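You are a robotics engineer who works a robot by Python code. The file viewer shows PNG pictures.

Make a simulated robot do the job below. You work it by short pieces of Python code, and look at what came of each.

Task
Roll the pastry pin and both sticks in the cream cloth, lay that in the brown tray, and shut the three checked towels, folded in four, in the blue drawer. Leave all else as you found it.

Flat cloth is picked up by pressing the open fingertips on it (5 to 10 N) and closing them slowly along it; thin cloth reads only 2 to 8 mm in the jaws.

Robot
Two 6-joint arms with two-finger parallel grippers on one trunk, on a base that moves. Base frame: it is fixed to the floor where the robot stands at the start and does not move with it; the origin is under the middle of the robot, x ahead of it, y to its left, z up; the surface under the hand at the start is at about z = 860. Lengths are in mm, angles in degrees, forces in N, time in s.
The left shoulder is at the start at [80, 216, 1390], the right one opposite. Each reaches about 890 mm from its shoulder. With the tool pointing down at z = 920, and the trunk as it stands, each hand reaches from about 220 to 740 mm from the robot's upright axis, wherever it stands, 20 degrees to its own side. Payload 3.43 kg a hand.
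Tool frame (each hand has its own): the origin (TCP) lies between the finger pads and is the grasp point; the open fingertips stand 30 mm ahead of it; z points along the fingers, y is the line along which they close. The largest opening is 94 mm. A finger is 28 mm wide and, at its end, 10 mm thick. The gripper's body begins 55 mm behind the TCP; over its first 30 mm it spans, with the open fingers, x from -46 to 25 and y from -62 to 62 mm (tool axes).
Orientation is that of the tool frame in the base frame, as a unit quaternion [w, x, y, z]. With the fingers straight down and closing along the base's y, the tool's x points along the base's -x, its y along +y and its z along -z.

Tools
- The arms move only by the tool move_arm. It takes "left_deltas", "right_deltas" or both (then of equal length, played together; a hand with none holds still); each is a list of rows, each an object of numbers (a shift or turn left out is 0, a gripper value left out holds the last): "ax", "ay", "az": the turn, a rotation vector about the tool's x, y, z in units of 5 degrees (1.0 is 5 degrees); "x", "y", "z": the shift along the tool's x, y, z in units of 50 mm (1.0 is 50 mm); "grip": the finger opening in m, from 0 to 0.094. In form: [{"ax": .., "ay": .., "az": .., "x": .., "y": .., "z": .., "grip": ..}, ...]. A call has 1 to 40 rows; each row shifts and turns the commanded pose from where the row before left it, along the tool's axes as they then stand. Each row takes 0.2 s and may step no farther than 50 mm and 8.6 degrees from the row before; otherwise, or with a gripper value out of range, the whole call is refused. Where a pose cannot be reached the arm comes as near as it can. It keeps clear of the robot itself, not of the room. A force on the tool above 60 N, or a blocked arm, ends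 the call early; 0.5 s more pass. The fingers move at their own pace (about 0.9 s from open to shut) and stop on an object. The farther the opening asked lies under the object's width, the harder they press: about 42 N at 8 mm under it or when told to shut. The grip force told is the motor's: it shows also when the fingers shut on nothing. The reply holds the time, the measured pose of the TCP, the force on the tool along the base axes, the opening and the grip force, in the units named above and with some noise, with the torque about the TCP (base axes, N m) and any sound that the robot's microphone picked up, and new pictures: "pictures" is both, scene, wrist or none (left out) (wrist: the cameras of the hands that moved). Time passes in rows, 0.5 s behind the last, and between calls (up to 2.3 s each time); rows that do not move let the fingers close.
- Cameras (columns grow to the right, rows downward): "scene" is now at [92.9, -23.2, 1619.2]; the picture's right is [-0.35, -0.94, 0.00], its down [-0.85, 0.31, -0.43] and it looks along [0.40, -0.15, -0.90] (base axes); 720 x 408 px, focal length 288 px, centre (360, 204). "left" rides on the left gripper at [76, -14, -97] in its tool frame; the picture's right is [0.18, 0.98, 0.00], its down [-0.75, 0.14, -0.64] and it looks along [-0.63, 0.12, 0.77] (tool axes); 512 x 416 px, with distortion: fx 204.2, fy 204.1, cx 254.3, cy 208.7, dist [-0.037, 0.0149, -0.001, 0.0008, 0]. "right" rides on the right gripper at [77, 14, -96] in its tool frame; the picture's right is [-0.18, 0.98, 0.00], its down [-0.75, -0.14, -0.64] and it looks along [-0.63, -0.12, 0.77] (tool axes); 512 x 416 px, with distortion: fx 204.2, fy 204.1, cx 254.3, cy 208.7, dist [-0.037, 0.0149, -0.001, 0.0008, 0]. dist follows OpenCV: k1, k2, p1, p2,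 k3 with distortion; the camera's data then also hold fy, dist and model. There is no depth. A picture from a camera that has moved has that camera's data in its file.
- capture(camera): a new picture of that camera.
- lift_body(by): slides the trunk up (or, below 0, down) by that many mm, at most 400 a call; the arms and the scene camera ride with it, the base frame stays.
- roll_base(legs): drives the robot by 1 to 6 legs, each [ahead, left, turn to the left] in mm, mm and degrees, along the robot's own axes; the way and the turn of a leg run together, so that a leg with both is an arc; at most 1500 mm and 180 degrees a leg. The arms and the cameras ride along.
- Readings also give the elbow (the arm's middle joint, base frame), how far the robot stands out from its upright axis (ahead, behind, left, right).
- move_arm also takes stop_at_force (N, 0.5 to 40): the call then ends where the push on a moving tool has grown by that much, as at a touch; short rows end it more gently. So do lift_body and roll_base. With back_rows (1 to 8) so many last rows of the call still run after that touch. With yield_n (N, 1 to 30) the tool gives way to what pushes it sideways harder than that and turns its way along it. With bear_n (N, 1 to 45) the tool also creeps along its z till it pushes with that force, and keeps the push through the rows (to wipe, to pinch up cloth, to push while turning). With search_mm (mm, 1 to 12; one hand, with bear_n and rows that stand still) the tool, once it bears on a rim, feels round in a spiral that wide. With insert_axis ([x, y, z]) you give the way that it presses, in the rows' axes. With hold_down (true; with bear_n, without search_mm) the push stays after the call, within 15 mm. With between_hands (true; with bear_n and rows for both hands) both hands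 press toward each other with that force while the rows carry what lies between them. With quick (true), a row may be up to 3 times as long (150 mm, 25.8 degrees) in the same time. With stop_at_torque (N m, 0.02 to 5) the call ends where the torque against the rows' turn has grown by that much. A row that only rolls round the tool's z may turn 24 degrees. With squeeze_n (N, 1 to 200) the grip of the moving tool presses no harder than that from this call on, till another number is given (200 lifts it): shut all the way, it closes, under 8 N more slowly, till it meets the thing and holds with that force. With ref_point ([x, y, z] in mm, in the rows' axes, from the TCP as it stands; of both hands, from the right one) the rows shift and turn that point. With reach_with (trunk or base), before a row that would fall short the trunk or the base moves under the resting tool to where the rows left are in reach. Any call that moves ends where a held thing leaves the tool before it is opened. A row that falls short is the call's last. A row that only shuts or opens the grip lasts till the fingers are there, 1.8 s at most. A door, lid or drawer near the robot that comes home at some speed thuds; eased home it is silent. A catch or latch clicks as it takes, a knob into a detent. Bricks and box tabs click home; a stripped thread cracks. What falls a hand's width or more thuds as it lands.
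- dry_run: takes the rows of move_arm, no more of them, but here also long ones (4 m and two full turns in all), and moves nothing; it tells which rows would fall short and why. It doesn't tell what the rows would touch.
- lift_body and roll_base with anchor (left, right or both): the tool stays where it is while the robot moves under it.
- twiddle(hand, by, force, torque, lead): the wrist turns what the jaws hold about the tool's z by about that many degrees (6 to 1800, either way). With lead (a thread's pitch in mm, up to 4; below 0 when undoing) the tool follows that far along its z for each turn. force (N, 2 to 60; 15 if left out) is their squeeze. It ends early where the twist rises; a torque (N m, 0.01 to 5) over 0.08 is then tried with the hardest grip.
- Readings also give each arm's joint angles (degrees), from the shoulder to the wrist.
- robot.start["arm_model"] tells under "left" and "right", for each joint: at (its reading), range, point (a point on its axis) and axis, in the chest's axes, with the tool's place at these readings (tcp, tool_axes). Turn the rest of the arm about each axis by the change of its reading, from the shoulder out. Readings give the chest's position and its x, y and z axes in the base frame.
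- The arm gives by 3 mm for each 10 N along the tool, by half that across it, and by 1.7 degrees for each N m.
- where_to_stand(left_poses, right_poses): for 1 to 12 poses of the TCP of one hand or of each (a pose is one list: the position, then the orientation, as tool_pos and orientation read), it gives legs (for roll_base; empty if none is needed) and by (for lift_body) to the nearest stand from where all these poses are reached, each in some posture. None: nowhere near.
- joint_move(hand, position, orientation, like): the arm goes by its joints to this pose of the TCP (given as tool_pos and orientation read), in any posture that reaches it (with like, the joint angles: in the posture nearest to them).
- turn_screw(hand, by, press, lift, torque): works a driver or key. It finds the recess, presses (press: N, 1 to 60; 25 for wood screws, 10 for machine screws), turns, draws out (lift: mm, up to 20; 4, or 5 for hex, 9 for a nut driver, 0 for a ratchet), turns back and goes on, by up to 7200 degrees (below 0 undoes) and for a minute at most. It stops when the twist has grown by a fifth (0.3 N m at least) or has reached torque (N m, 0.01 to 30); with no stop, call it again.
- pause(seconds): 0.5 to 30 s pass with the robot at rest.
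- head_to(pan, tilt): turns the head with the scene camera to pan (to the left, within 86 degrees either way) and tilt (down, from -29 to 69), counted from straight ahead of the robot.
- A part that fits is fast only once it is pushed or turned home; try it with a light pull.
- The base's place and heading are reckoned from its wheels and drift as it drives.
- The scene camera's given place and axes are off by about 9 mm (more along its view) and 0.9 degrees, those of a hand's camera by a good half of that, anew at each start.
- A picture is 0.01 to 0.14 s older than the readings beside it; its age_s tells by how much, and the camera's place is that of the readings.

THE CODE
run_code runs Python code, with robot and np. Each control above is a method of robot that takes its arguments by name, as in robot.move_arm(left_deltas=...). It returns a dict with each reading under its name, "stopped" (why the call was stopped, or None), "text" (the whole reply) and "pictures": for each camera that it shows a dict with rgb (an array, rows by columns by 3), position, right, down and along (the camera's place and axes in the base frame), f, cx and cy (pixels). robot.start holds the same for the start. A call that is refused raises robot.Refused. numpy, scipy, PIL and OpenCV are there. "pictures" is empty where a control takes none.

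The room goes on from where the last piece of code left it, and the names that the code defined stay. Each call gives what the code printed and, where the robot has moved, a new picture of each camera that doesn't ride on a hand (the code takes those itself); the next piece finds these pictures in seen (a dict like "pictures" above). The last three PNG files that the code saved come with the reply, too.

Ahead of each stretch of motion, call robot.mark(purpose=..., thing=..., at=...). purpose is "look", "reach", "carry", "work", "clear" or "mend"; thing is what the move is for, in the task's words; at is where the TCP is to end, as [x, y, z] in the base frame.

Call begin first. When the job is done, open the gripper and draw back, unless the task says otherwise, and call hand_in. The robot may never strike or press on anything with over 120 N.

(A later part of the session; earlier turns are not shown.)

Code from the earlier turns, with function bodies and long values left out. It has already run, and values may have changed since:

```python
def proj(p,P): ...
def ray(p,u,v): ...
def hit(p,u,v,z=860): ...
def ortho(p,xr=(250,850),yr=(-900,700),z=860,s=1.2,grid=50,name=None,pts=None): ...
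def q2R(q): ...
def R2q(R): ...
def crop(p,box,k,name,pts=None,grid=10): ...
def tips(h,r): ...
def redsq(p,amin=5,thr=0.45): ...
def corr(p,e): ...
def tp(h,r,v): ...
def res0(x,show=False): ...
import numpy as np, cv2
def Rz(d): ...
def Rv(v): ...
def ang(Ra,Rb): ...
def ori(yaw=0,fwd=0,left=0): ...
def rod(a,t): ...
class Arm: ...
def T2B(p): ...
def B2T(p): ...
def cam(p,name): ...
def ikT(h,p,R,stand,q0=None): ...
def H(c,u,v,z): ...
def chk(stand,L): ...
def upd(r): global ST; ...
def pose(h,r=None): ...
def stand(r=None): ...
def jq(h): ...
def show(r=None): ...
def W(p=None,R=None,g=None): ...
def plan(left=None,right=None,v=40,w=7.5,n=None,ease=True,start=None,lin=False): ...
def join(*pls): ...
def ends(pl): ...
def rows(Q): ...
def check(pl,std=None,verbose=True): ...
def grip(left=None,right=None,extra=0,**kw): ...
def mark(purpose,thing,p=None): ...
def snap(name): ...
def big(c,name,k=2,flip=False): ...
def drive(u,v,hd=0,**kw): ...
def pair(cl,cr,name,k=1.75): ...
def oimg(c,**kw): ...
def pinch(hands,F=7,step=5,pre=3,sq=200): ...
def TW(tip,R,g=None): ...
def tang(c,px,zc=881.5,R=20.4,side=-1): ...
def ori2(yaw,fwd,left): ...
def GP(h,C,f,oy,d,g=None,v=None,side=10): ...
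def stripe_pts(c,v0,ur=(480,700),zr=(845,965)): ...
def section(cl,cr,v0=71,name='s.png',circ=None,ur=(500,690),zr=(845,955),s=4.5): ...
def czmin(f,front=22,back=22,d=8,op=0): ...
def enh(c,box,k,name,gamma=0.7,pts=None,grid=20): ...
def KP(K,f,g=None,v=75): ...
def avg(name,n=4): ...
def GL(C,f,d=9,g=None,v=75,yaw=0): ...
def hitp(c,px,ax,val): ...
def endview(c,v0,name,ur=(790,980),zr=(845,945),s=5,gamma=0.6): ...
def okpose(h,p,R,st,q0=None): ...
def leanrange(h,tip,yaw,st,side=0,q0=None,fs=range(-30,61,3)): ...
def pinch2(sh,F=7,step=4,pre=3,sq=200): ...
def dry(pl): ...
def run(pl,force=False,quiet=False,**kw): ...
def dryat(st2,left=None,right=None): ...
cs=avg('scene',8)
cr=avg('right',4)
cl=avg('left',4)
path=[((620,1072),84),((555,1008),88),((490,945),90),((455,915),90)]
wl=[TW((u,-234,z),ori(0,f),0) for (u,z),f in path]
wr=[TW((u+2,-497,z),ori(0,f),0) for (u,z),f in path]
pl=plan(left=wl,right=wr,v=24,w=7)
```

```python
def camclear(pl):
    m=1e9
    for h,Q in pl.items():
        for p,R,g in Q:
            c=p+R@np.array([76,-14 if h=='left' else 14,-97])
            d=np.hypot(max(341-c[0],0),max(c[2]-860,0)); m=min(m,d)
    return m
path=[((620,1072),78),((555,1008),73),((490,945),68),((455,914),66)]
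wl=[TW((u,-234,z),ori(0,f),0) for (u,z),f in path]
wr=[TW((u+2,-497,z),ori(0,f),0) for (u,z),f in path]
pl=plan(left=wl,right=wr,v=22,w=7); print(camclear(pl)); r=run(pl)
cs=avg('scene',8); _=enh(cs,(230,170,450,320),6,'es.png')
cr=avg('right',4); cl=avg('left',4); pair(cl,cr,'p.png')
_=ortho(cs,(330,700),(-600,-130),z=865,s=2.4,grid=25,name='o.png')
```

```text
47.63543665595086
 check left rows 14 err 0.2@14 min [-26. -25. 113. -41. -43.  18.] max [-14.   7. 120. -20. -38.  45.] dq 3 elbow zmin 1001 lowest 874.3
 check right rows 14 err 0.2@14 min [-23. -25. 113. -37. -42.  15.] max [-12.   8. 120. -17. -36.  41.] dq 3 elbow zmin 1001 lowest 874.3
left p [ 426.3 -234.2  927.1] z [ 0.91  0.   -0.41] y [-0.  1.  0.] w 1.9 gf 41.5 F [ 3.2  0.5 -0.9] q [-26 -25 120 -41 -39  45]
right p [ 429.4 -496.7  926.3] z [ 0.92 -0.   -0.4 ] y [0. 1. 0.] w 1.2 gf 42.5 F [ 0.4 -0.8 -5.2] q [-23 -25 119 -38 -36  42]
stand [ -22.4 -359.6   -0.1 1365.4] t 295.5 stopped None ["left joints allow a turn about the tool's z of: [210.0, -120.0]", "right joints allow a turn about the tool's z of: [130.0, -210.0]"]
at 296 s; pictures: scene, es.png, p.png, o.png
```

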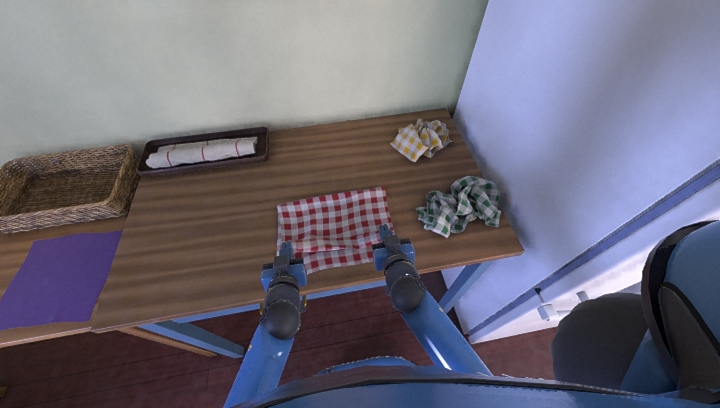

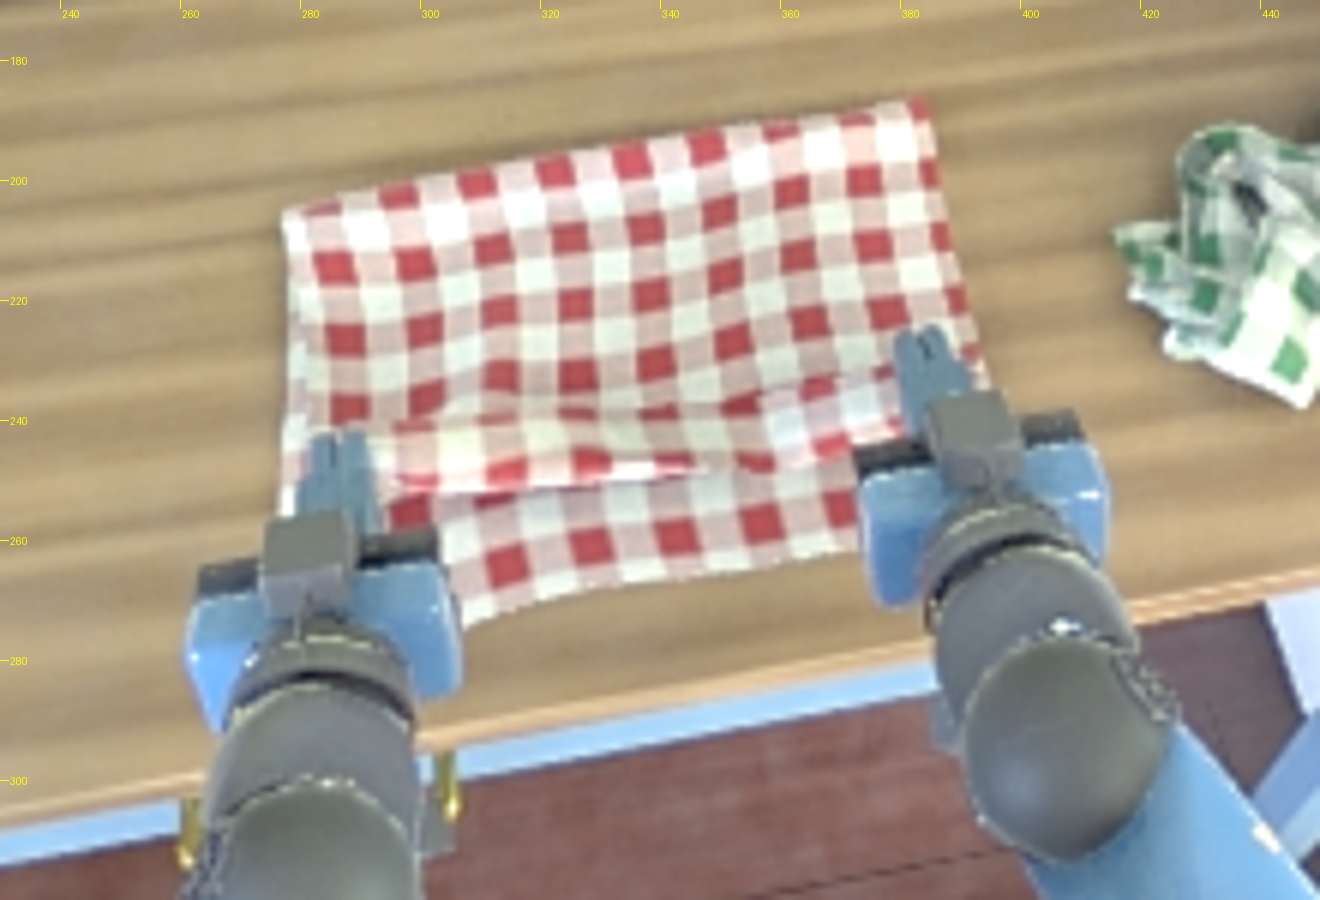

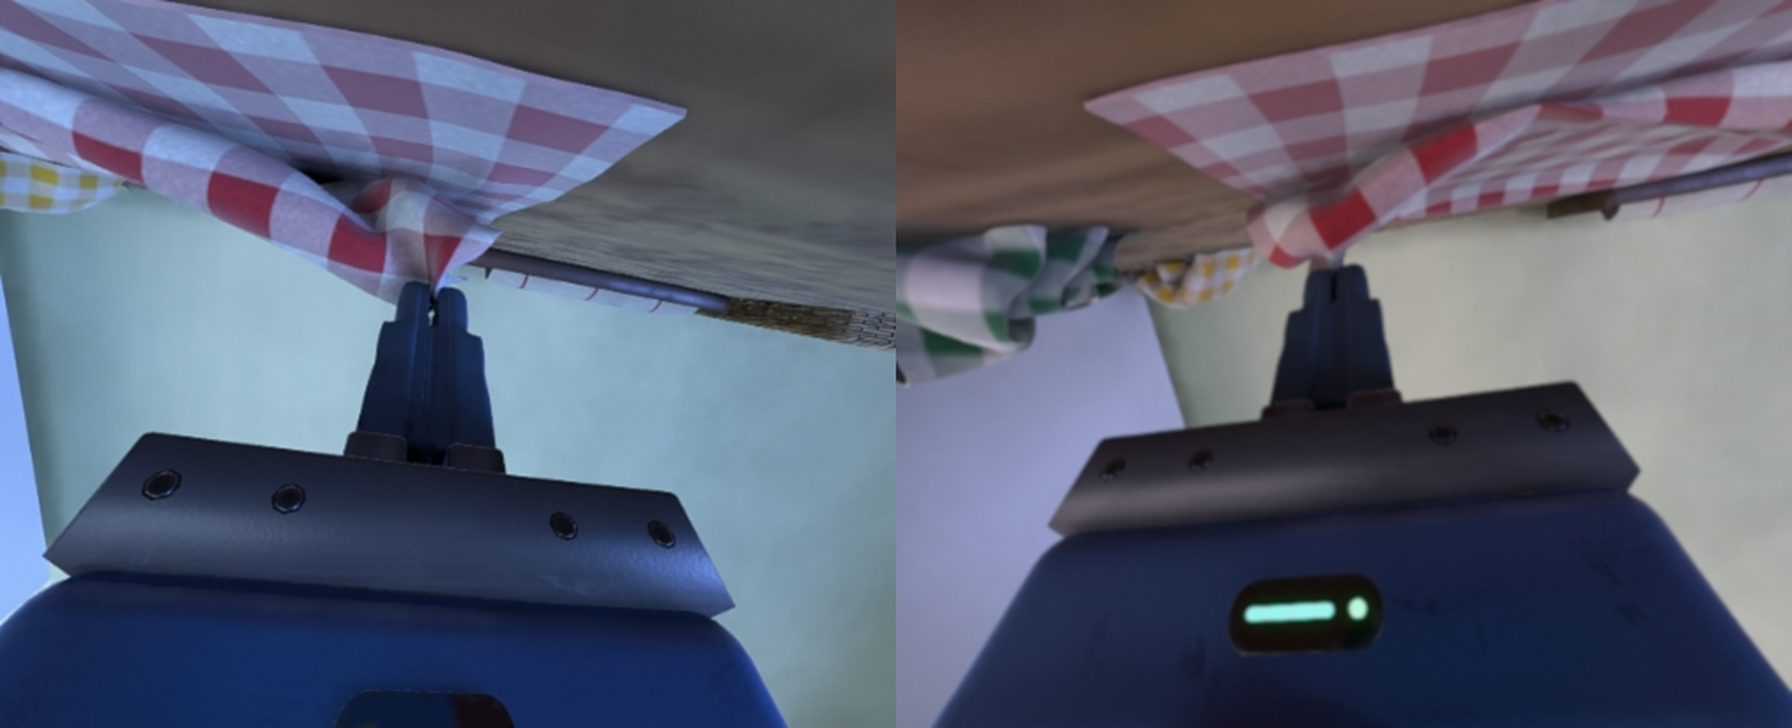

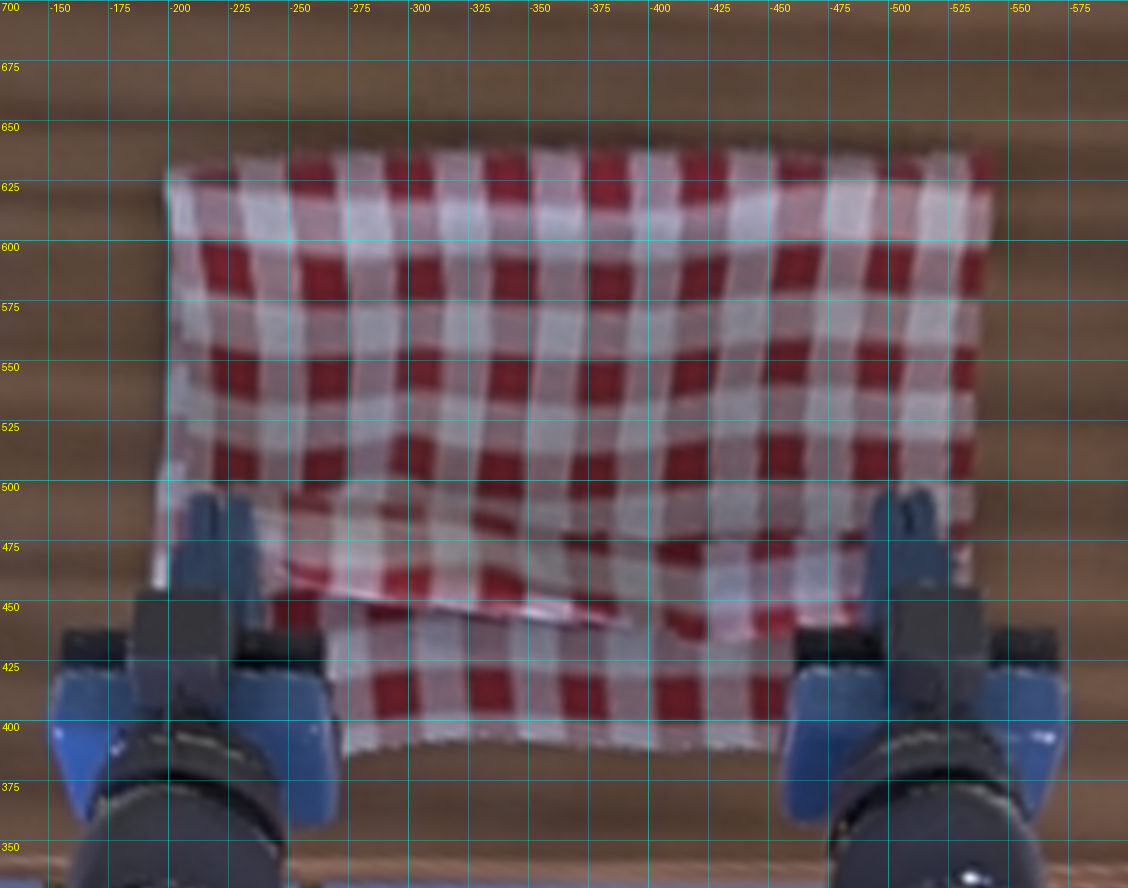

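```python
path=[((428,897),70),((408,886),77),((397,881),82)]
wl=[TW((u,-233+i*1.0,z),ori(0,f),0) for i,((u,z),f) in enumerate(path)]
wr=[TW((u,-498-i*1.0,z),ori(0,f),0) for i,((u,z),f) in enumerate(path)]
pl=plan(left=wl,right=wr,v=12,w=5); print(camclear(pl)); r=run(pl)
cs=avg('scene',8); _=enh(cs,(230,170,450,320),6,'es.png')
cr=avg('right',4); cl=avg('left',4); pair(cl,cr,'p.png')
_=ortho(cs,(330,700),(-600,-130),z=865,s=2.4,grid=25,name='o.png')
```

```text
47.43388933651493
 check left rows 8 err 0.1@1 min [-39. -31. 105. -97. -39.  45.] max [-26. -25. 119. -41. -34. 106.] dq 13 elbow zmin 1020 lowest 799.6
 check right rows 8 err 0.1@1 min [ -35.  -32.  106. -100.  -36.   42.] max [-23. -25. 119. -38. -30. 107.] dq 15 elbow zmin 1021 lowest 799.6
left p [ 367.4 -230.5  885.8] z [ 0.99 -0.01 -0.14] y [ 0.01  1.   -0.  ] w 1.9 gf 41.7 F [2.5 0.2 1.3] q [-39 -32 106 -98 -38 106]
right p [ 367.6 -499.4  885.9] z [ 0.99  0.   -0.13] y [-0.  1. -0.] w 1.2 gf 41.8 F [-0.3 -1.4 -4.7] q [ -35  -32  106 -100  -36  107]
stand [ -22.4 -359.5   -0.1 1365.5] t 297.7 stopped None ["left joints allow a turn about the tool's z of: [270.0, -60.0]", "right joints allow a turn about the tool's z of: [60.0, -280.0]"]
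at 298 s; pictures: scene, es.png, p.png, o.png
```

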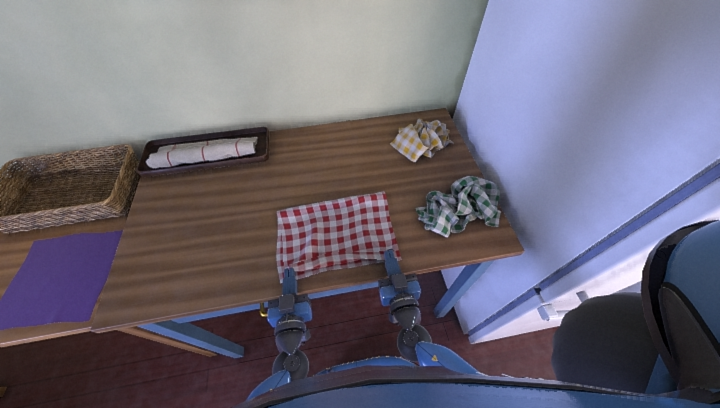

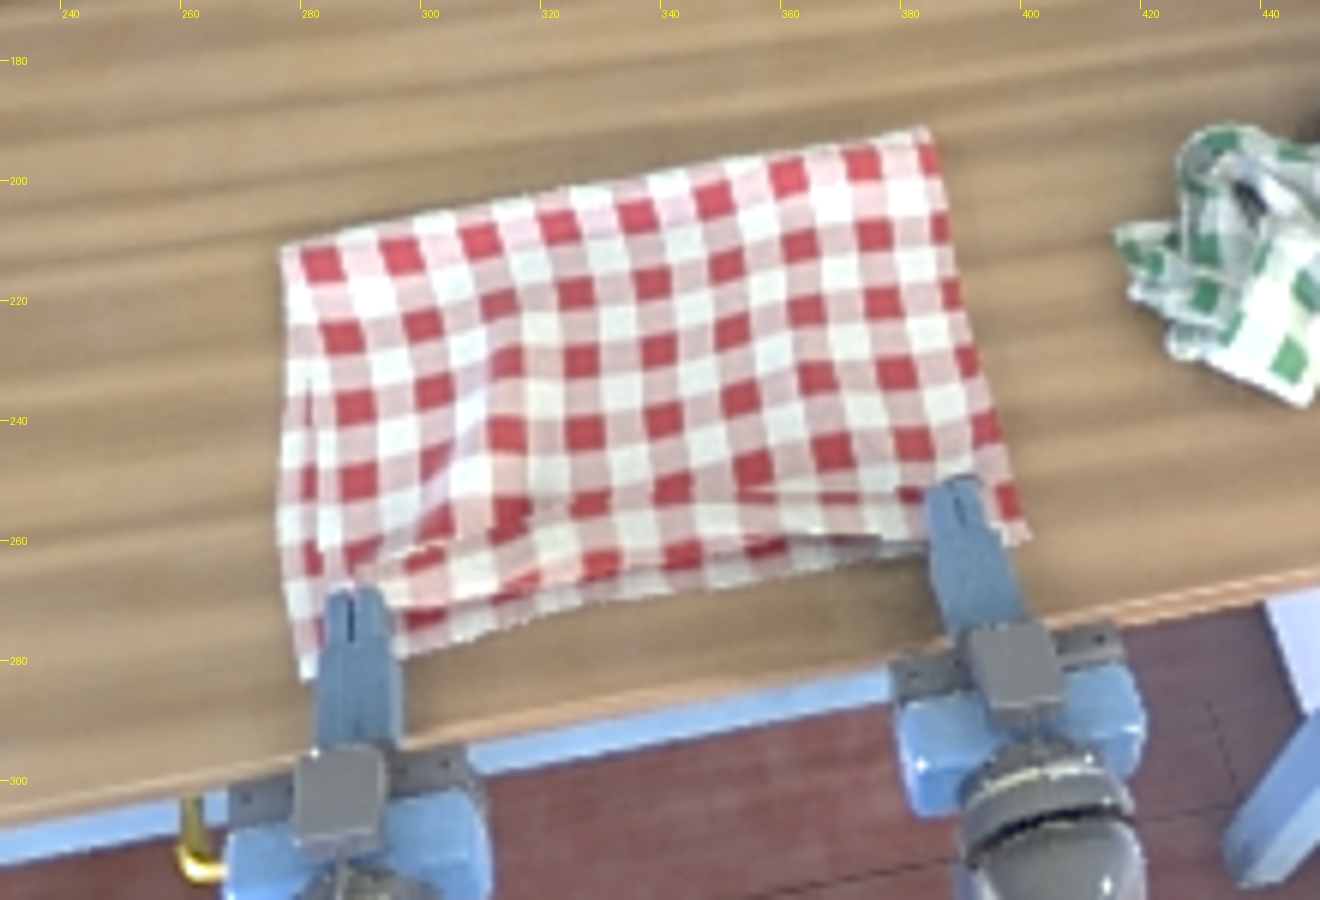

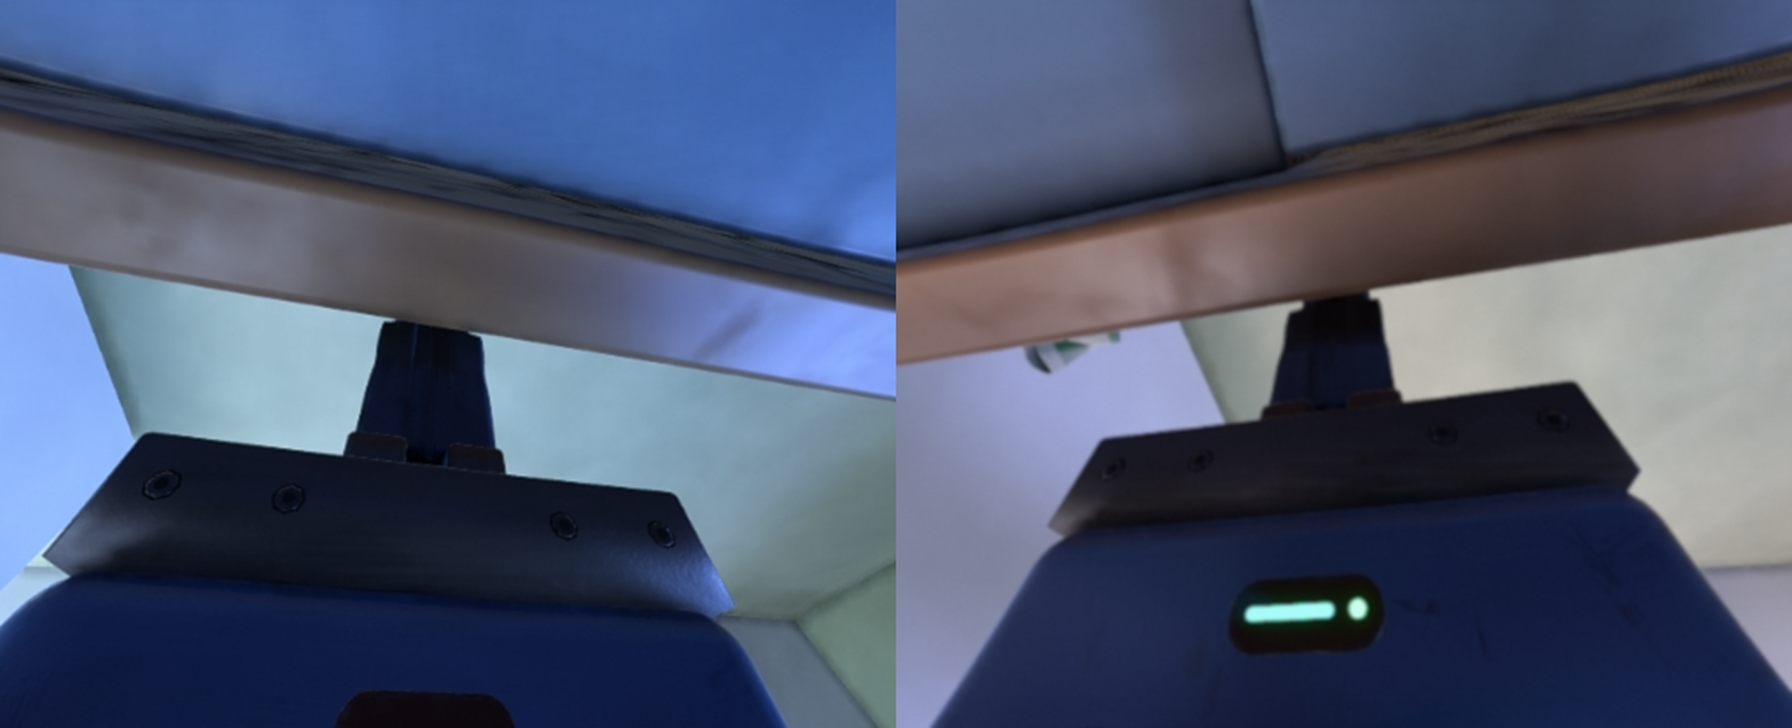

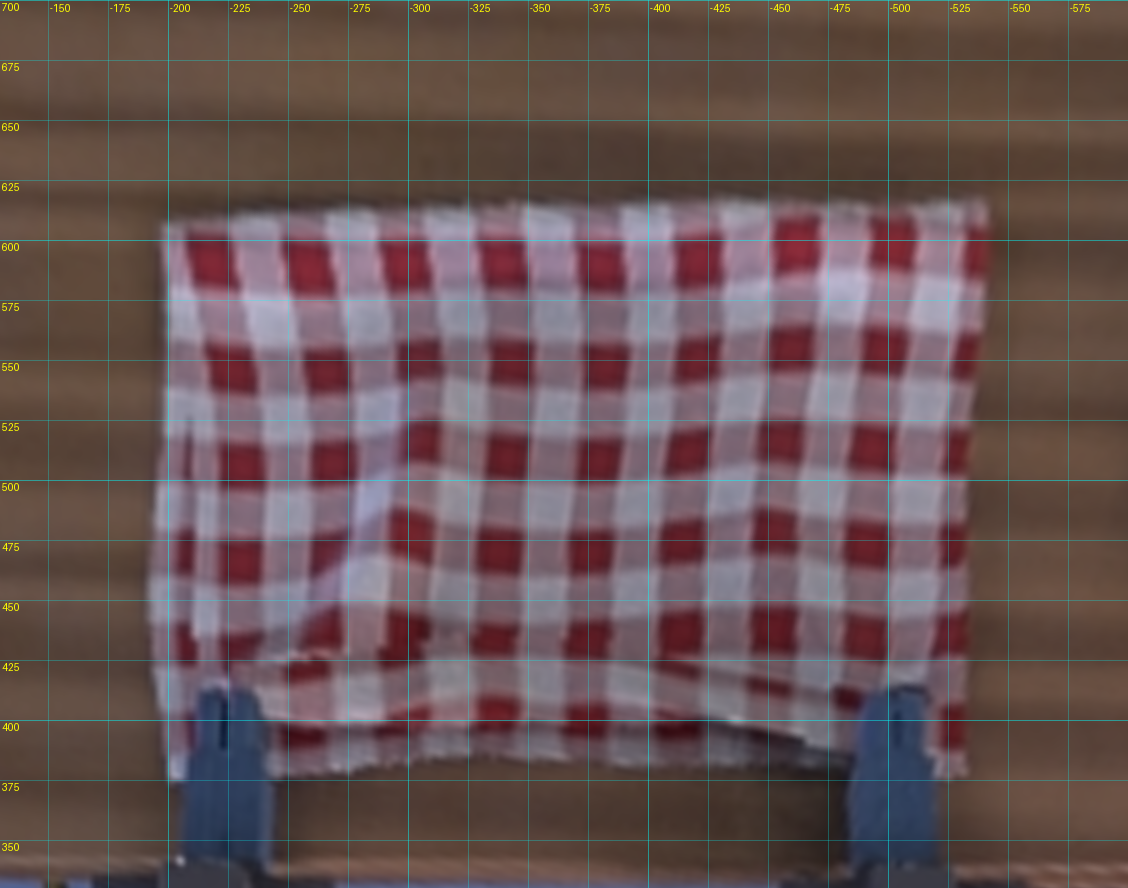

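```python
wl=[TW((408,-227,900),ori(0,80),0),TW((425,-224,922),ori(0,76),0)]
wr=[TW((408,-503,900),ori(0,80),0),TW((425,-506,922),ori(0,76),0)]
pl=plan(left=wl,right=wr,v=10,w=5); print(camclear(pl)); r=run(pl)
cs=avg('scene',8); _=enh(cs,(230,170,450,320),6,'es.png')
cr=avg('right',4); cl=avg('left',4); pair(cl,cr,'p.png')
_=ortho(cs,(330,700),(-600,-130),z=865,s=2.4,grid=25,name='o.png')
```

```text
60.65995968212757
 check left rows 7 err 0.2@1 min [-39. -32. 105. -98. -38.  73.] max [-30. -31. 117. -69. -31. 106.] dq 7 elbow zmin 1036 lowest 800.1
 check right rows 7 err 0.2@1 min [ -35.  -33.  106. -100.  -35.   71.] max [-26. -32. 118. -67. -28. 108.] dq 8 elbow zmin 1037 lowest 799.9
left p [ 396.3 -224.4  928.8] z [ 0.97  0.   -0.25] y [-0.  1.  0.] w 1.9 gf 41.8 F [ 1.3  1.2 -4.9] q [-30 -31 117 -68 -32  73]
right p [ 395.9 -506.5  928.8] z [ 0.97 -0.   -0.24] y [ 0.  1. -0.] w 1.2 gf 41.7 F [-0.3  0.9 -7.1] q [-27 -32 118 -67 -28  71]
stand [ -22.1 -359.6   -0.1 1365.4] t 299.6 stopped None ["left joints allow a turn about the tool's z of: [240.0, -100.0]", "right joints allow a turn about the tool's z of: [100.0, -240.0]"]
at 300 s; pictures: scene, es.png, p.png, o.png
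```

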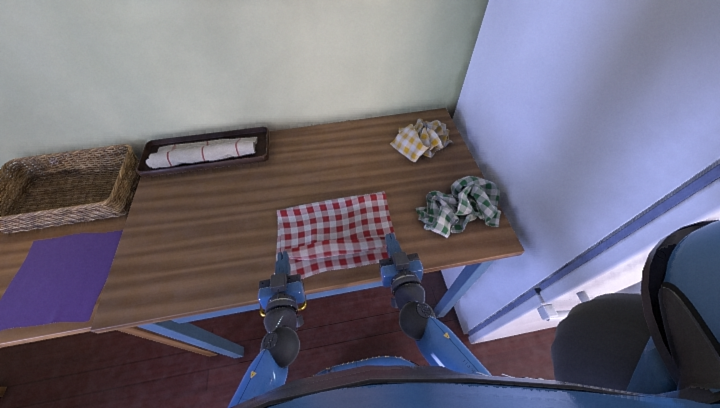

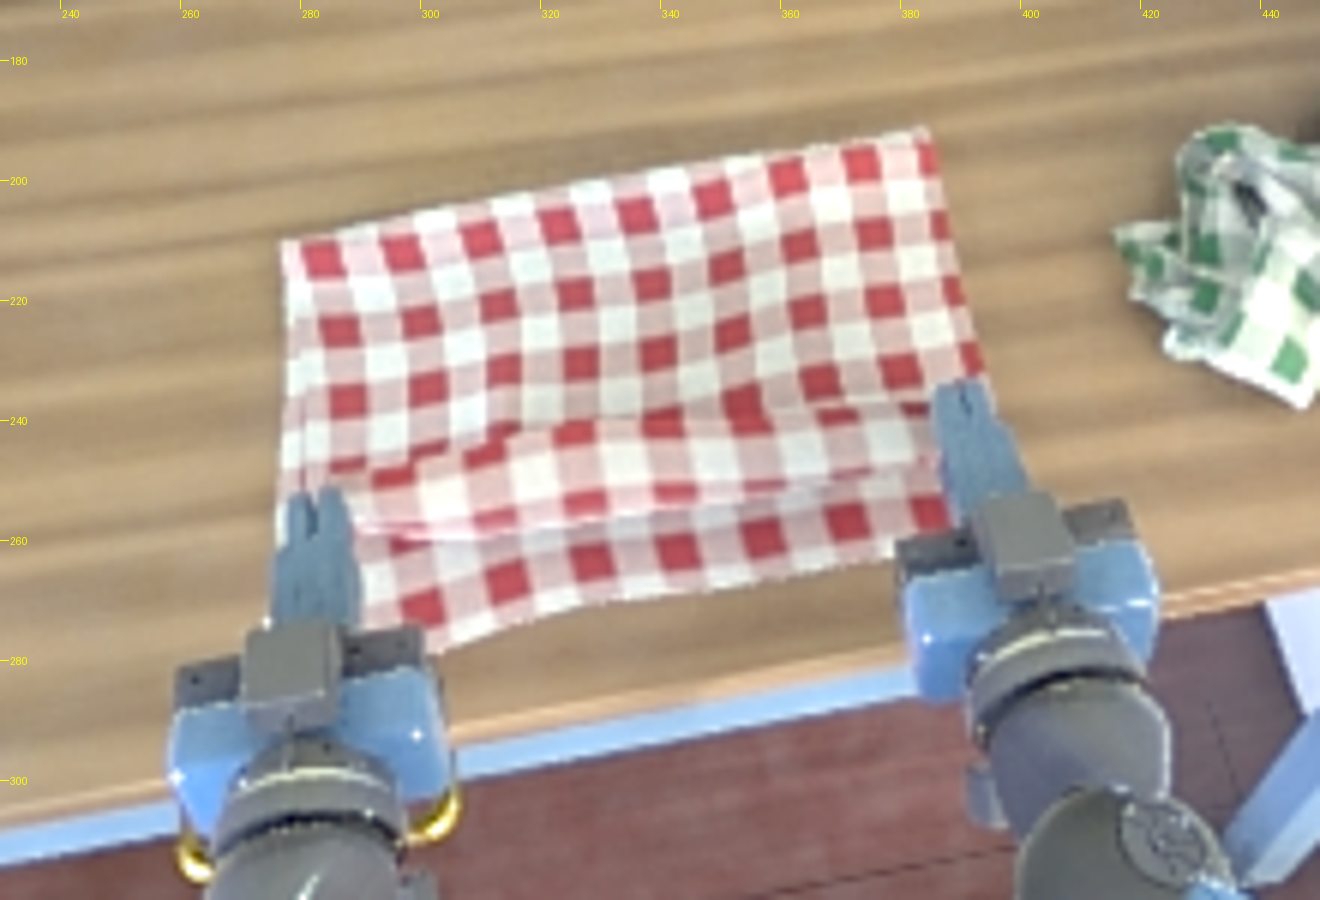

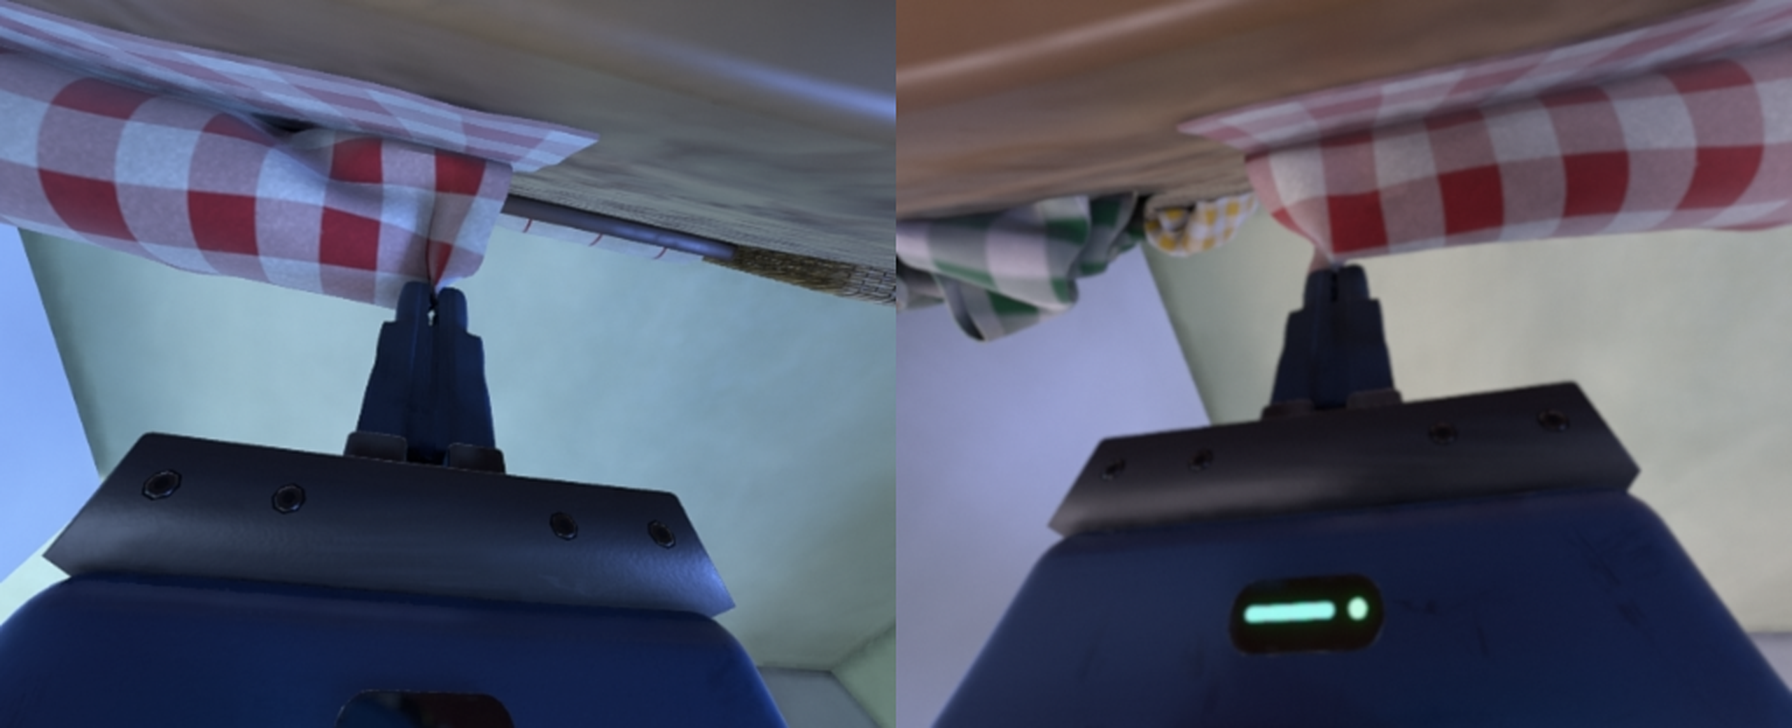

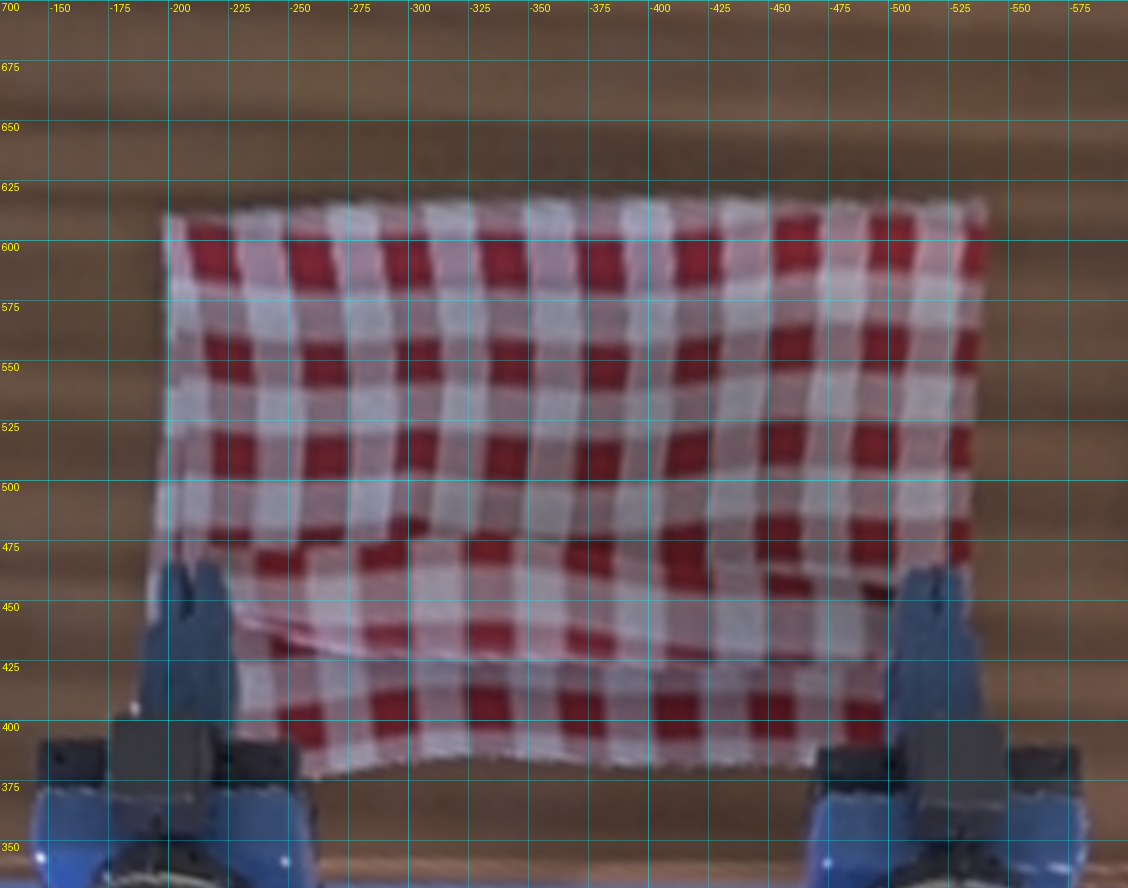

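```python
def GW(g,R,w=None,e=13):
    """waypoint from the grip point g (the fingers' lower/near tip corner)"""
    return TW(np.array(g,float)-R[:,0]*e,R,w)
vl,vr=-222,-508
def both(path,dv=0):
    return ([GW((u,vl+dv,z),ori(0,f),0) for (u,z),f in path],[GW((u,vr+dv,z),ori(0,f),0) for (u,z),f in path])
for st2 in [(-22,-360,0,1490),(-22,-360,0,1450)]:
  for P in [((700,1365),85),((560,1230),85),((435,1105),80),((435,1105),65),((520,1000),50),((660,866),15)]:
    L,Rr=both([P]); print(st2[3],P,dryat(st2,L,Rr)[:200])
```

```text
1490 ((700, 1365), 85) every row is in reach
1490 ((560, 1230), 85) every row is in reach
1490 ((435, 1105), 80) every row is in reach
1490 ((435, 1105), 65) every row is in reach
1490 ((520, 1000), 50) every row is in reach
1490 ((660, 866), 15) every row is in reach
1450 ((700, 1365), 85) every row is in reach
1450 ((560, 1230), 85) every row is in reach
1450 ((435, 1105), 80) every row is in reach
1450 ((435, 1105), 65) every row is in reach
1450 ((520, 1000), 50) every row is in reach
1450 ((660, 866), 15) every row is in reach
at 300 s; pictures: scene
```

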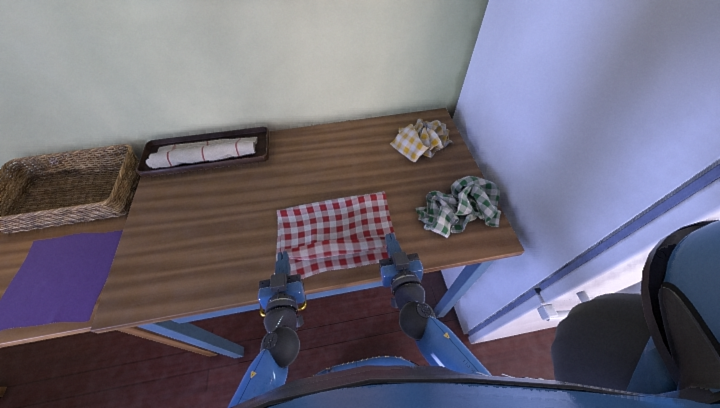

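```python
mark('mend','red checked towel',np.array([670,-222,1375]))
L,Rr=both([((500,985),78),((600,1100),80),((680,1200),84),((715,1280),86)])
pl=plan(left=L,right=Rr,v=34,w=6); print(camclear(pl)); r=run(pl)
upd(robot.lift_body(by=85)); show()
cs=avg('scene',8); big(cs,'s.png')
cr=avg('right',4); cl=avg('left',4); pair(cl,cr,'p.png')
```

```text
52.47570757827414
 check left rows 16 err 0.0@2 min [-30. -31. 114. -68. -59.   7.] max [-10.  31. 125. -12. -30.  73.] dq 10 elbow zmin 1001 lowest 855.7
 check right rows 16 err 0.0@2 min [-27. -32. 114. -67. -59.   6.] max [ -9.  30. 125. -11. -27.  71.] dq 11 elbow zmin 1002 lowest 855.5
left p [ 685.6 -221.6 1295.6] z [ 1.   -0.01 -0.07] y [ 0.01  1.   -0.01] w 1.9 gf 42.2 F [ 4.2 -4.9 -4.5] q [-10  30 114 -11 -59   7]
right p [ 687.7 -508.2 1295. ] z [ 1.    0.01 -0.08] y [-0.01  1.    0.  ] w 1.2 gf 42.1 F [-1.   2.1 -6.2] q [ -9  31 114  -9 -60   6]
stand [ -21.7 -359.6   -0.1 1365.4] t 303.3 stopped None ["left joints allow a turn about the tool's z of: [180.0, -160.0]", "right joints allow a turn about the tool's z of: [160.0, -170.0]"]
left p [ 685.9 -222.  1380.8] z [ 1.   -0.01 -0.07] y [ 0.01  1.   -0.01] w 1.9 gf 42.0 F [-1.2 -1.7 -3.8] q [-10  30 114 -11 -59   7]
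right p [ 687.4 -508.6 1379.6] z [ 1.    0.01 -0.07] y [-0.01  1.    0.  ] w 1.2 gf 41.7 F [-0.6  1.1 -7.6] q [ -9  30 114 -10 -59   6]
stand [ -22.  -359.6   -0.1 1450.9] t 304.9 stopped None []
at 306 s; pictures: scene, s.png, p.png
```

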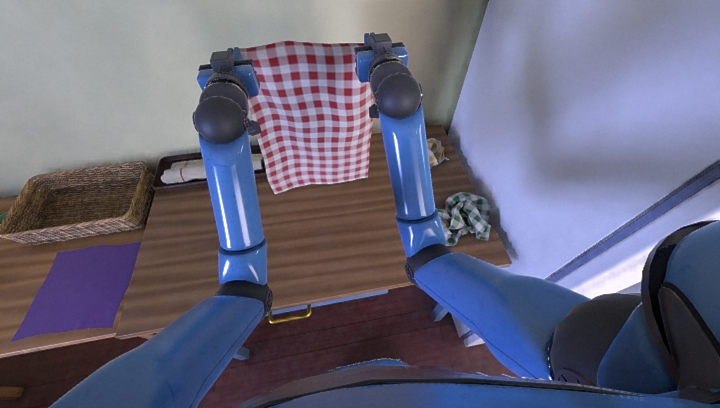

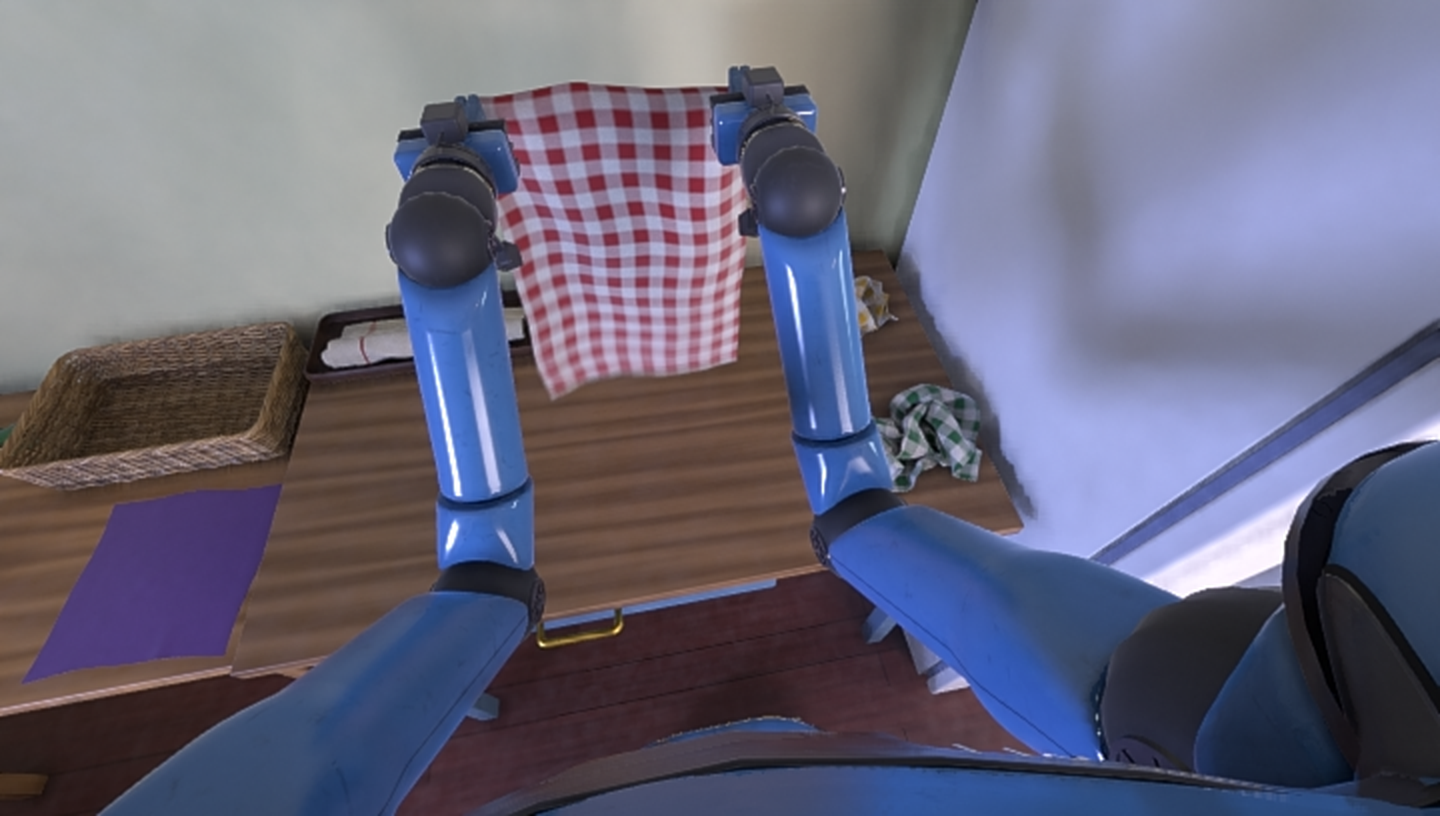

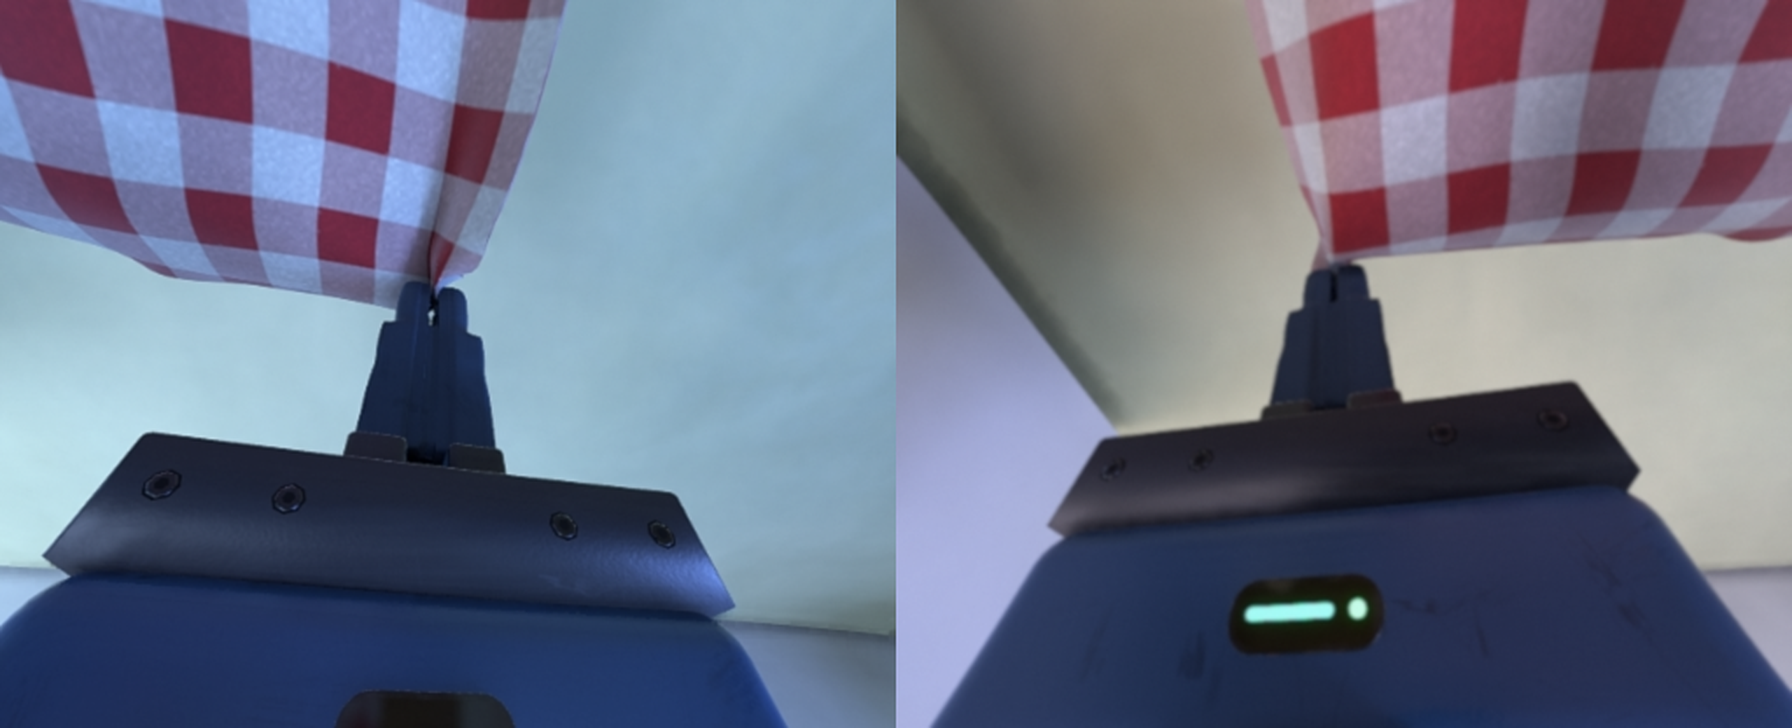

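```python
cs=avg('scene',4)
for px in [(277,199),(300,189),(335,187),(368,180)]: print(px,hit(cs,*px,880))
mark('work','red checked towel',np.array([415,-222,1135]))
L,Rr=both([((700,1347),86),((665,1328),86),((615,1296),86),((530,1212),84),((440,1120),78)])
pl=plan(left=L,right=Rr,v=20,w=6); r=run(pl)
cs=avg('scene',8); _=enh(cs,(220,130,480,340),5,'es.png')
_=ortho(cs,(400,800),(-600,-130),z=862,s=2.4,grid=25,name='o.png')
```

```text
(277, 199) [ 707.43038879 -183.51530112  880.        ]
(300, 189) [ 735.43336024 -265.32191401  880.        ]
(335, 187) [ 719.65694864 -388.82451442  880.        ]
(368, 180) [ 727.68802478 -510.67045215  880.        ]
 check left rows 20 err 0.2@20 min [-27. -28. 114. -43. -59.   7.] max [-10.  30. 138. -11. -40.  41.] dq 4 elbow zmin 1087 lowest 1061.3
 check right rows 20 err 0.2@20 min [-23. -29. 114. -39. -59.   6.] max [ -9.  30. 138. -10. -38.  37.] dq 4 elbow zmin 1087 lowest 1061.3
left p [ 412.3 -222.8 1138. ] z [ 0.98  0.01 -0.21] y [-0.  1.  0.] w 1.9 gf 41.9 F [ 2.9 -0.6  0. ] q [-27 -28 137 -44 -41  42]
right p [ 412.3 -506.1 1139. ] z [ 0.98 -0.   -0.21] y [0.01 1.   0.  ] w 1.2 gf 41.7 F [ 0.3 -0.1 -5.3] q [-24 -29 138 -40 -39  39]
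stand [ -22.2 -359.5   -0.1 1450.9] t 312.0 stopped None ["left joints allow a turn about the tool's z of: [210.0, -130.0]", "right joints allow a turn about the tool's z of: [130.0, -210.0]"]
at 312 s; pictures: scene, es.png, o.png
```

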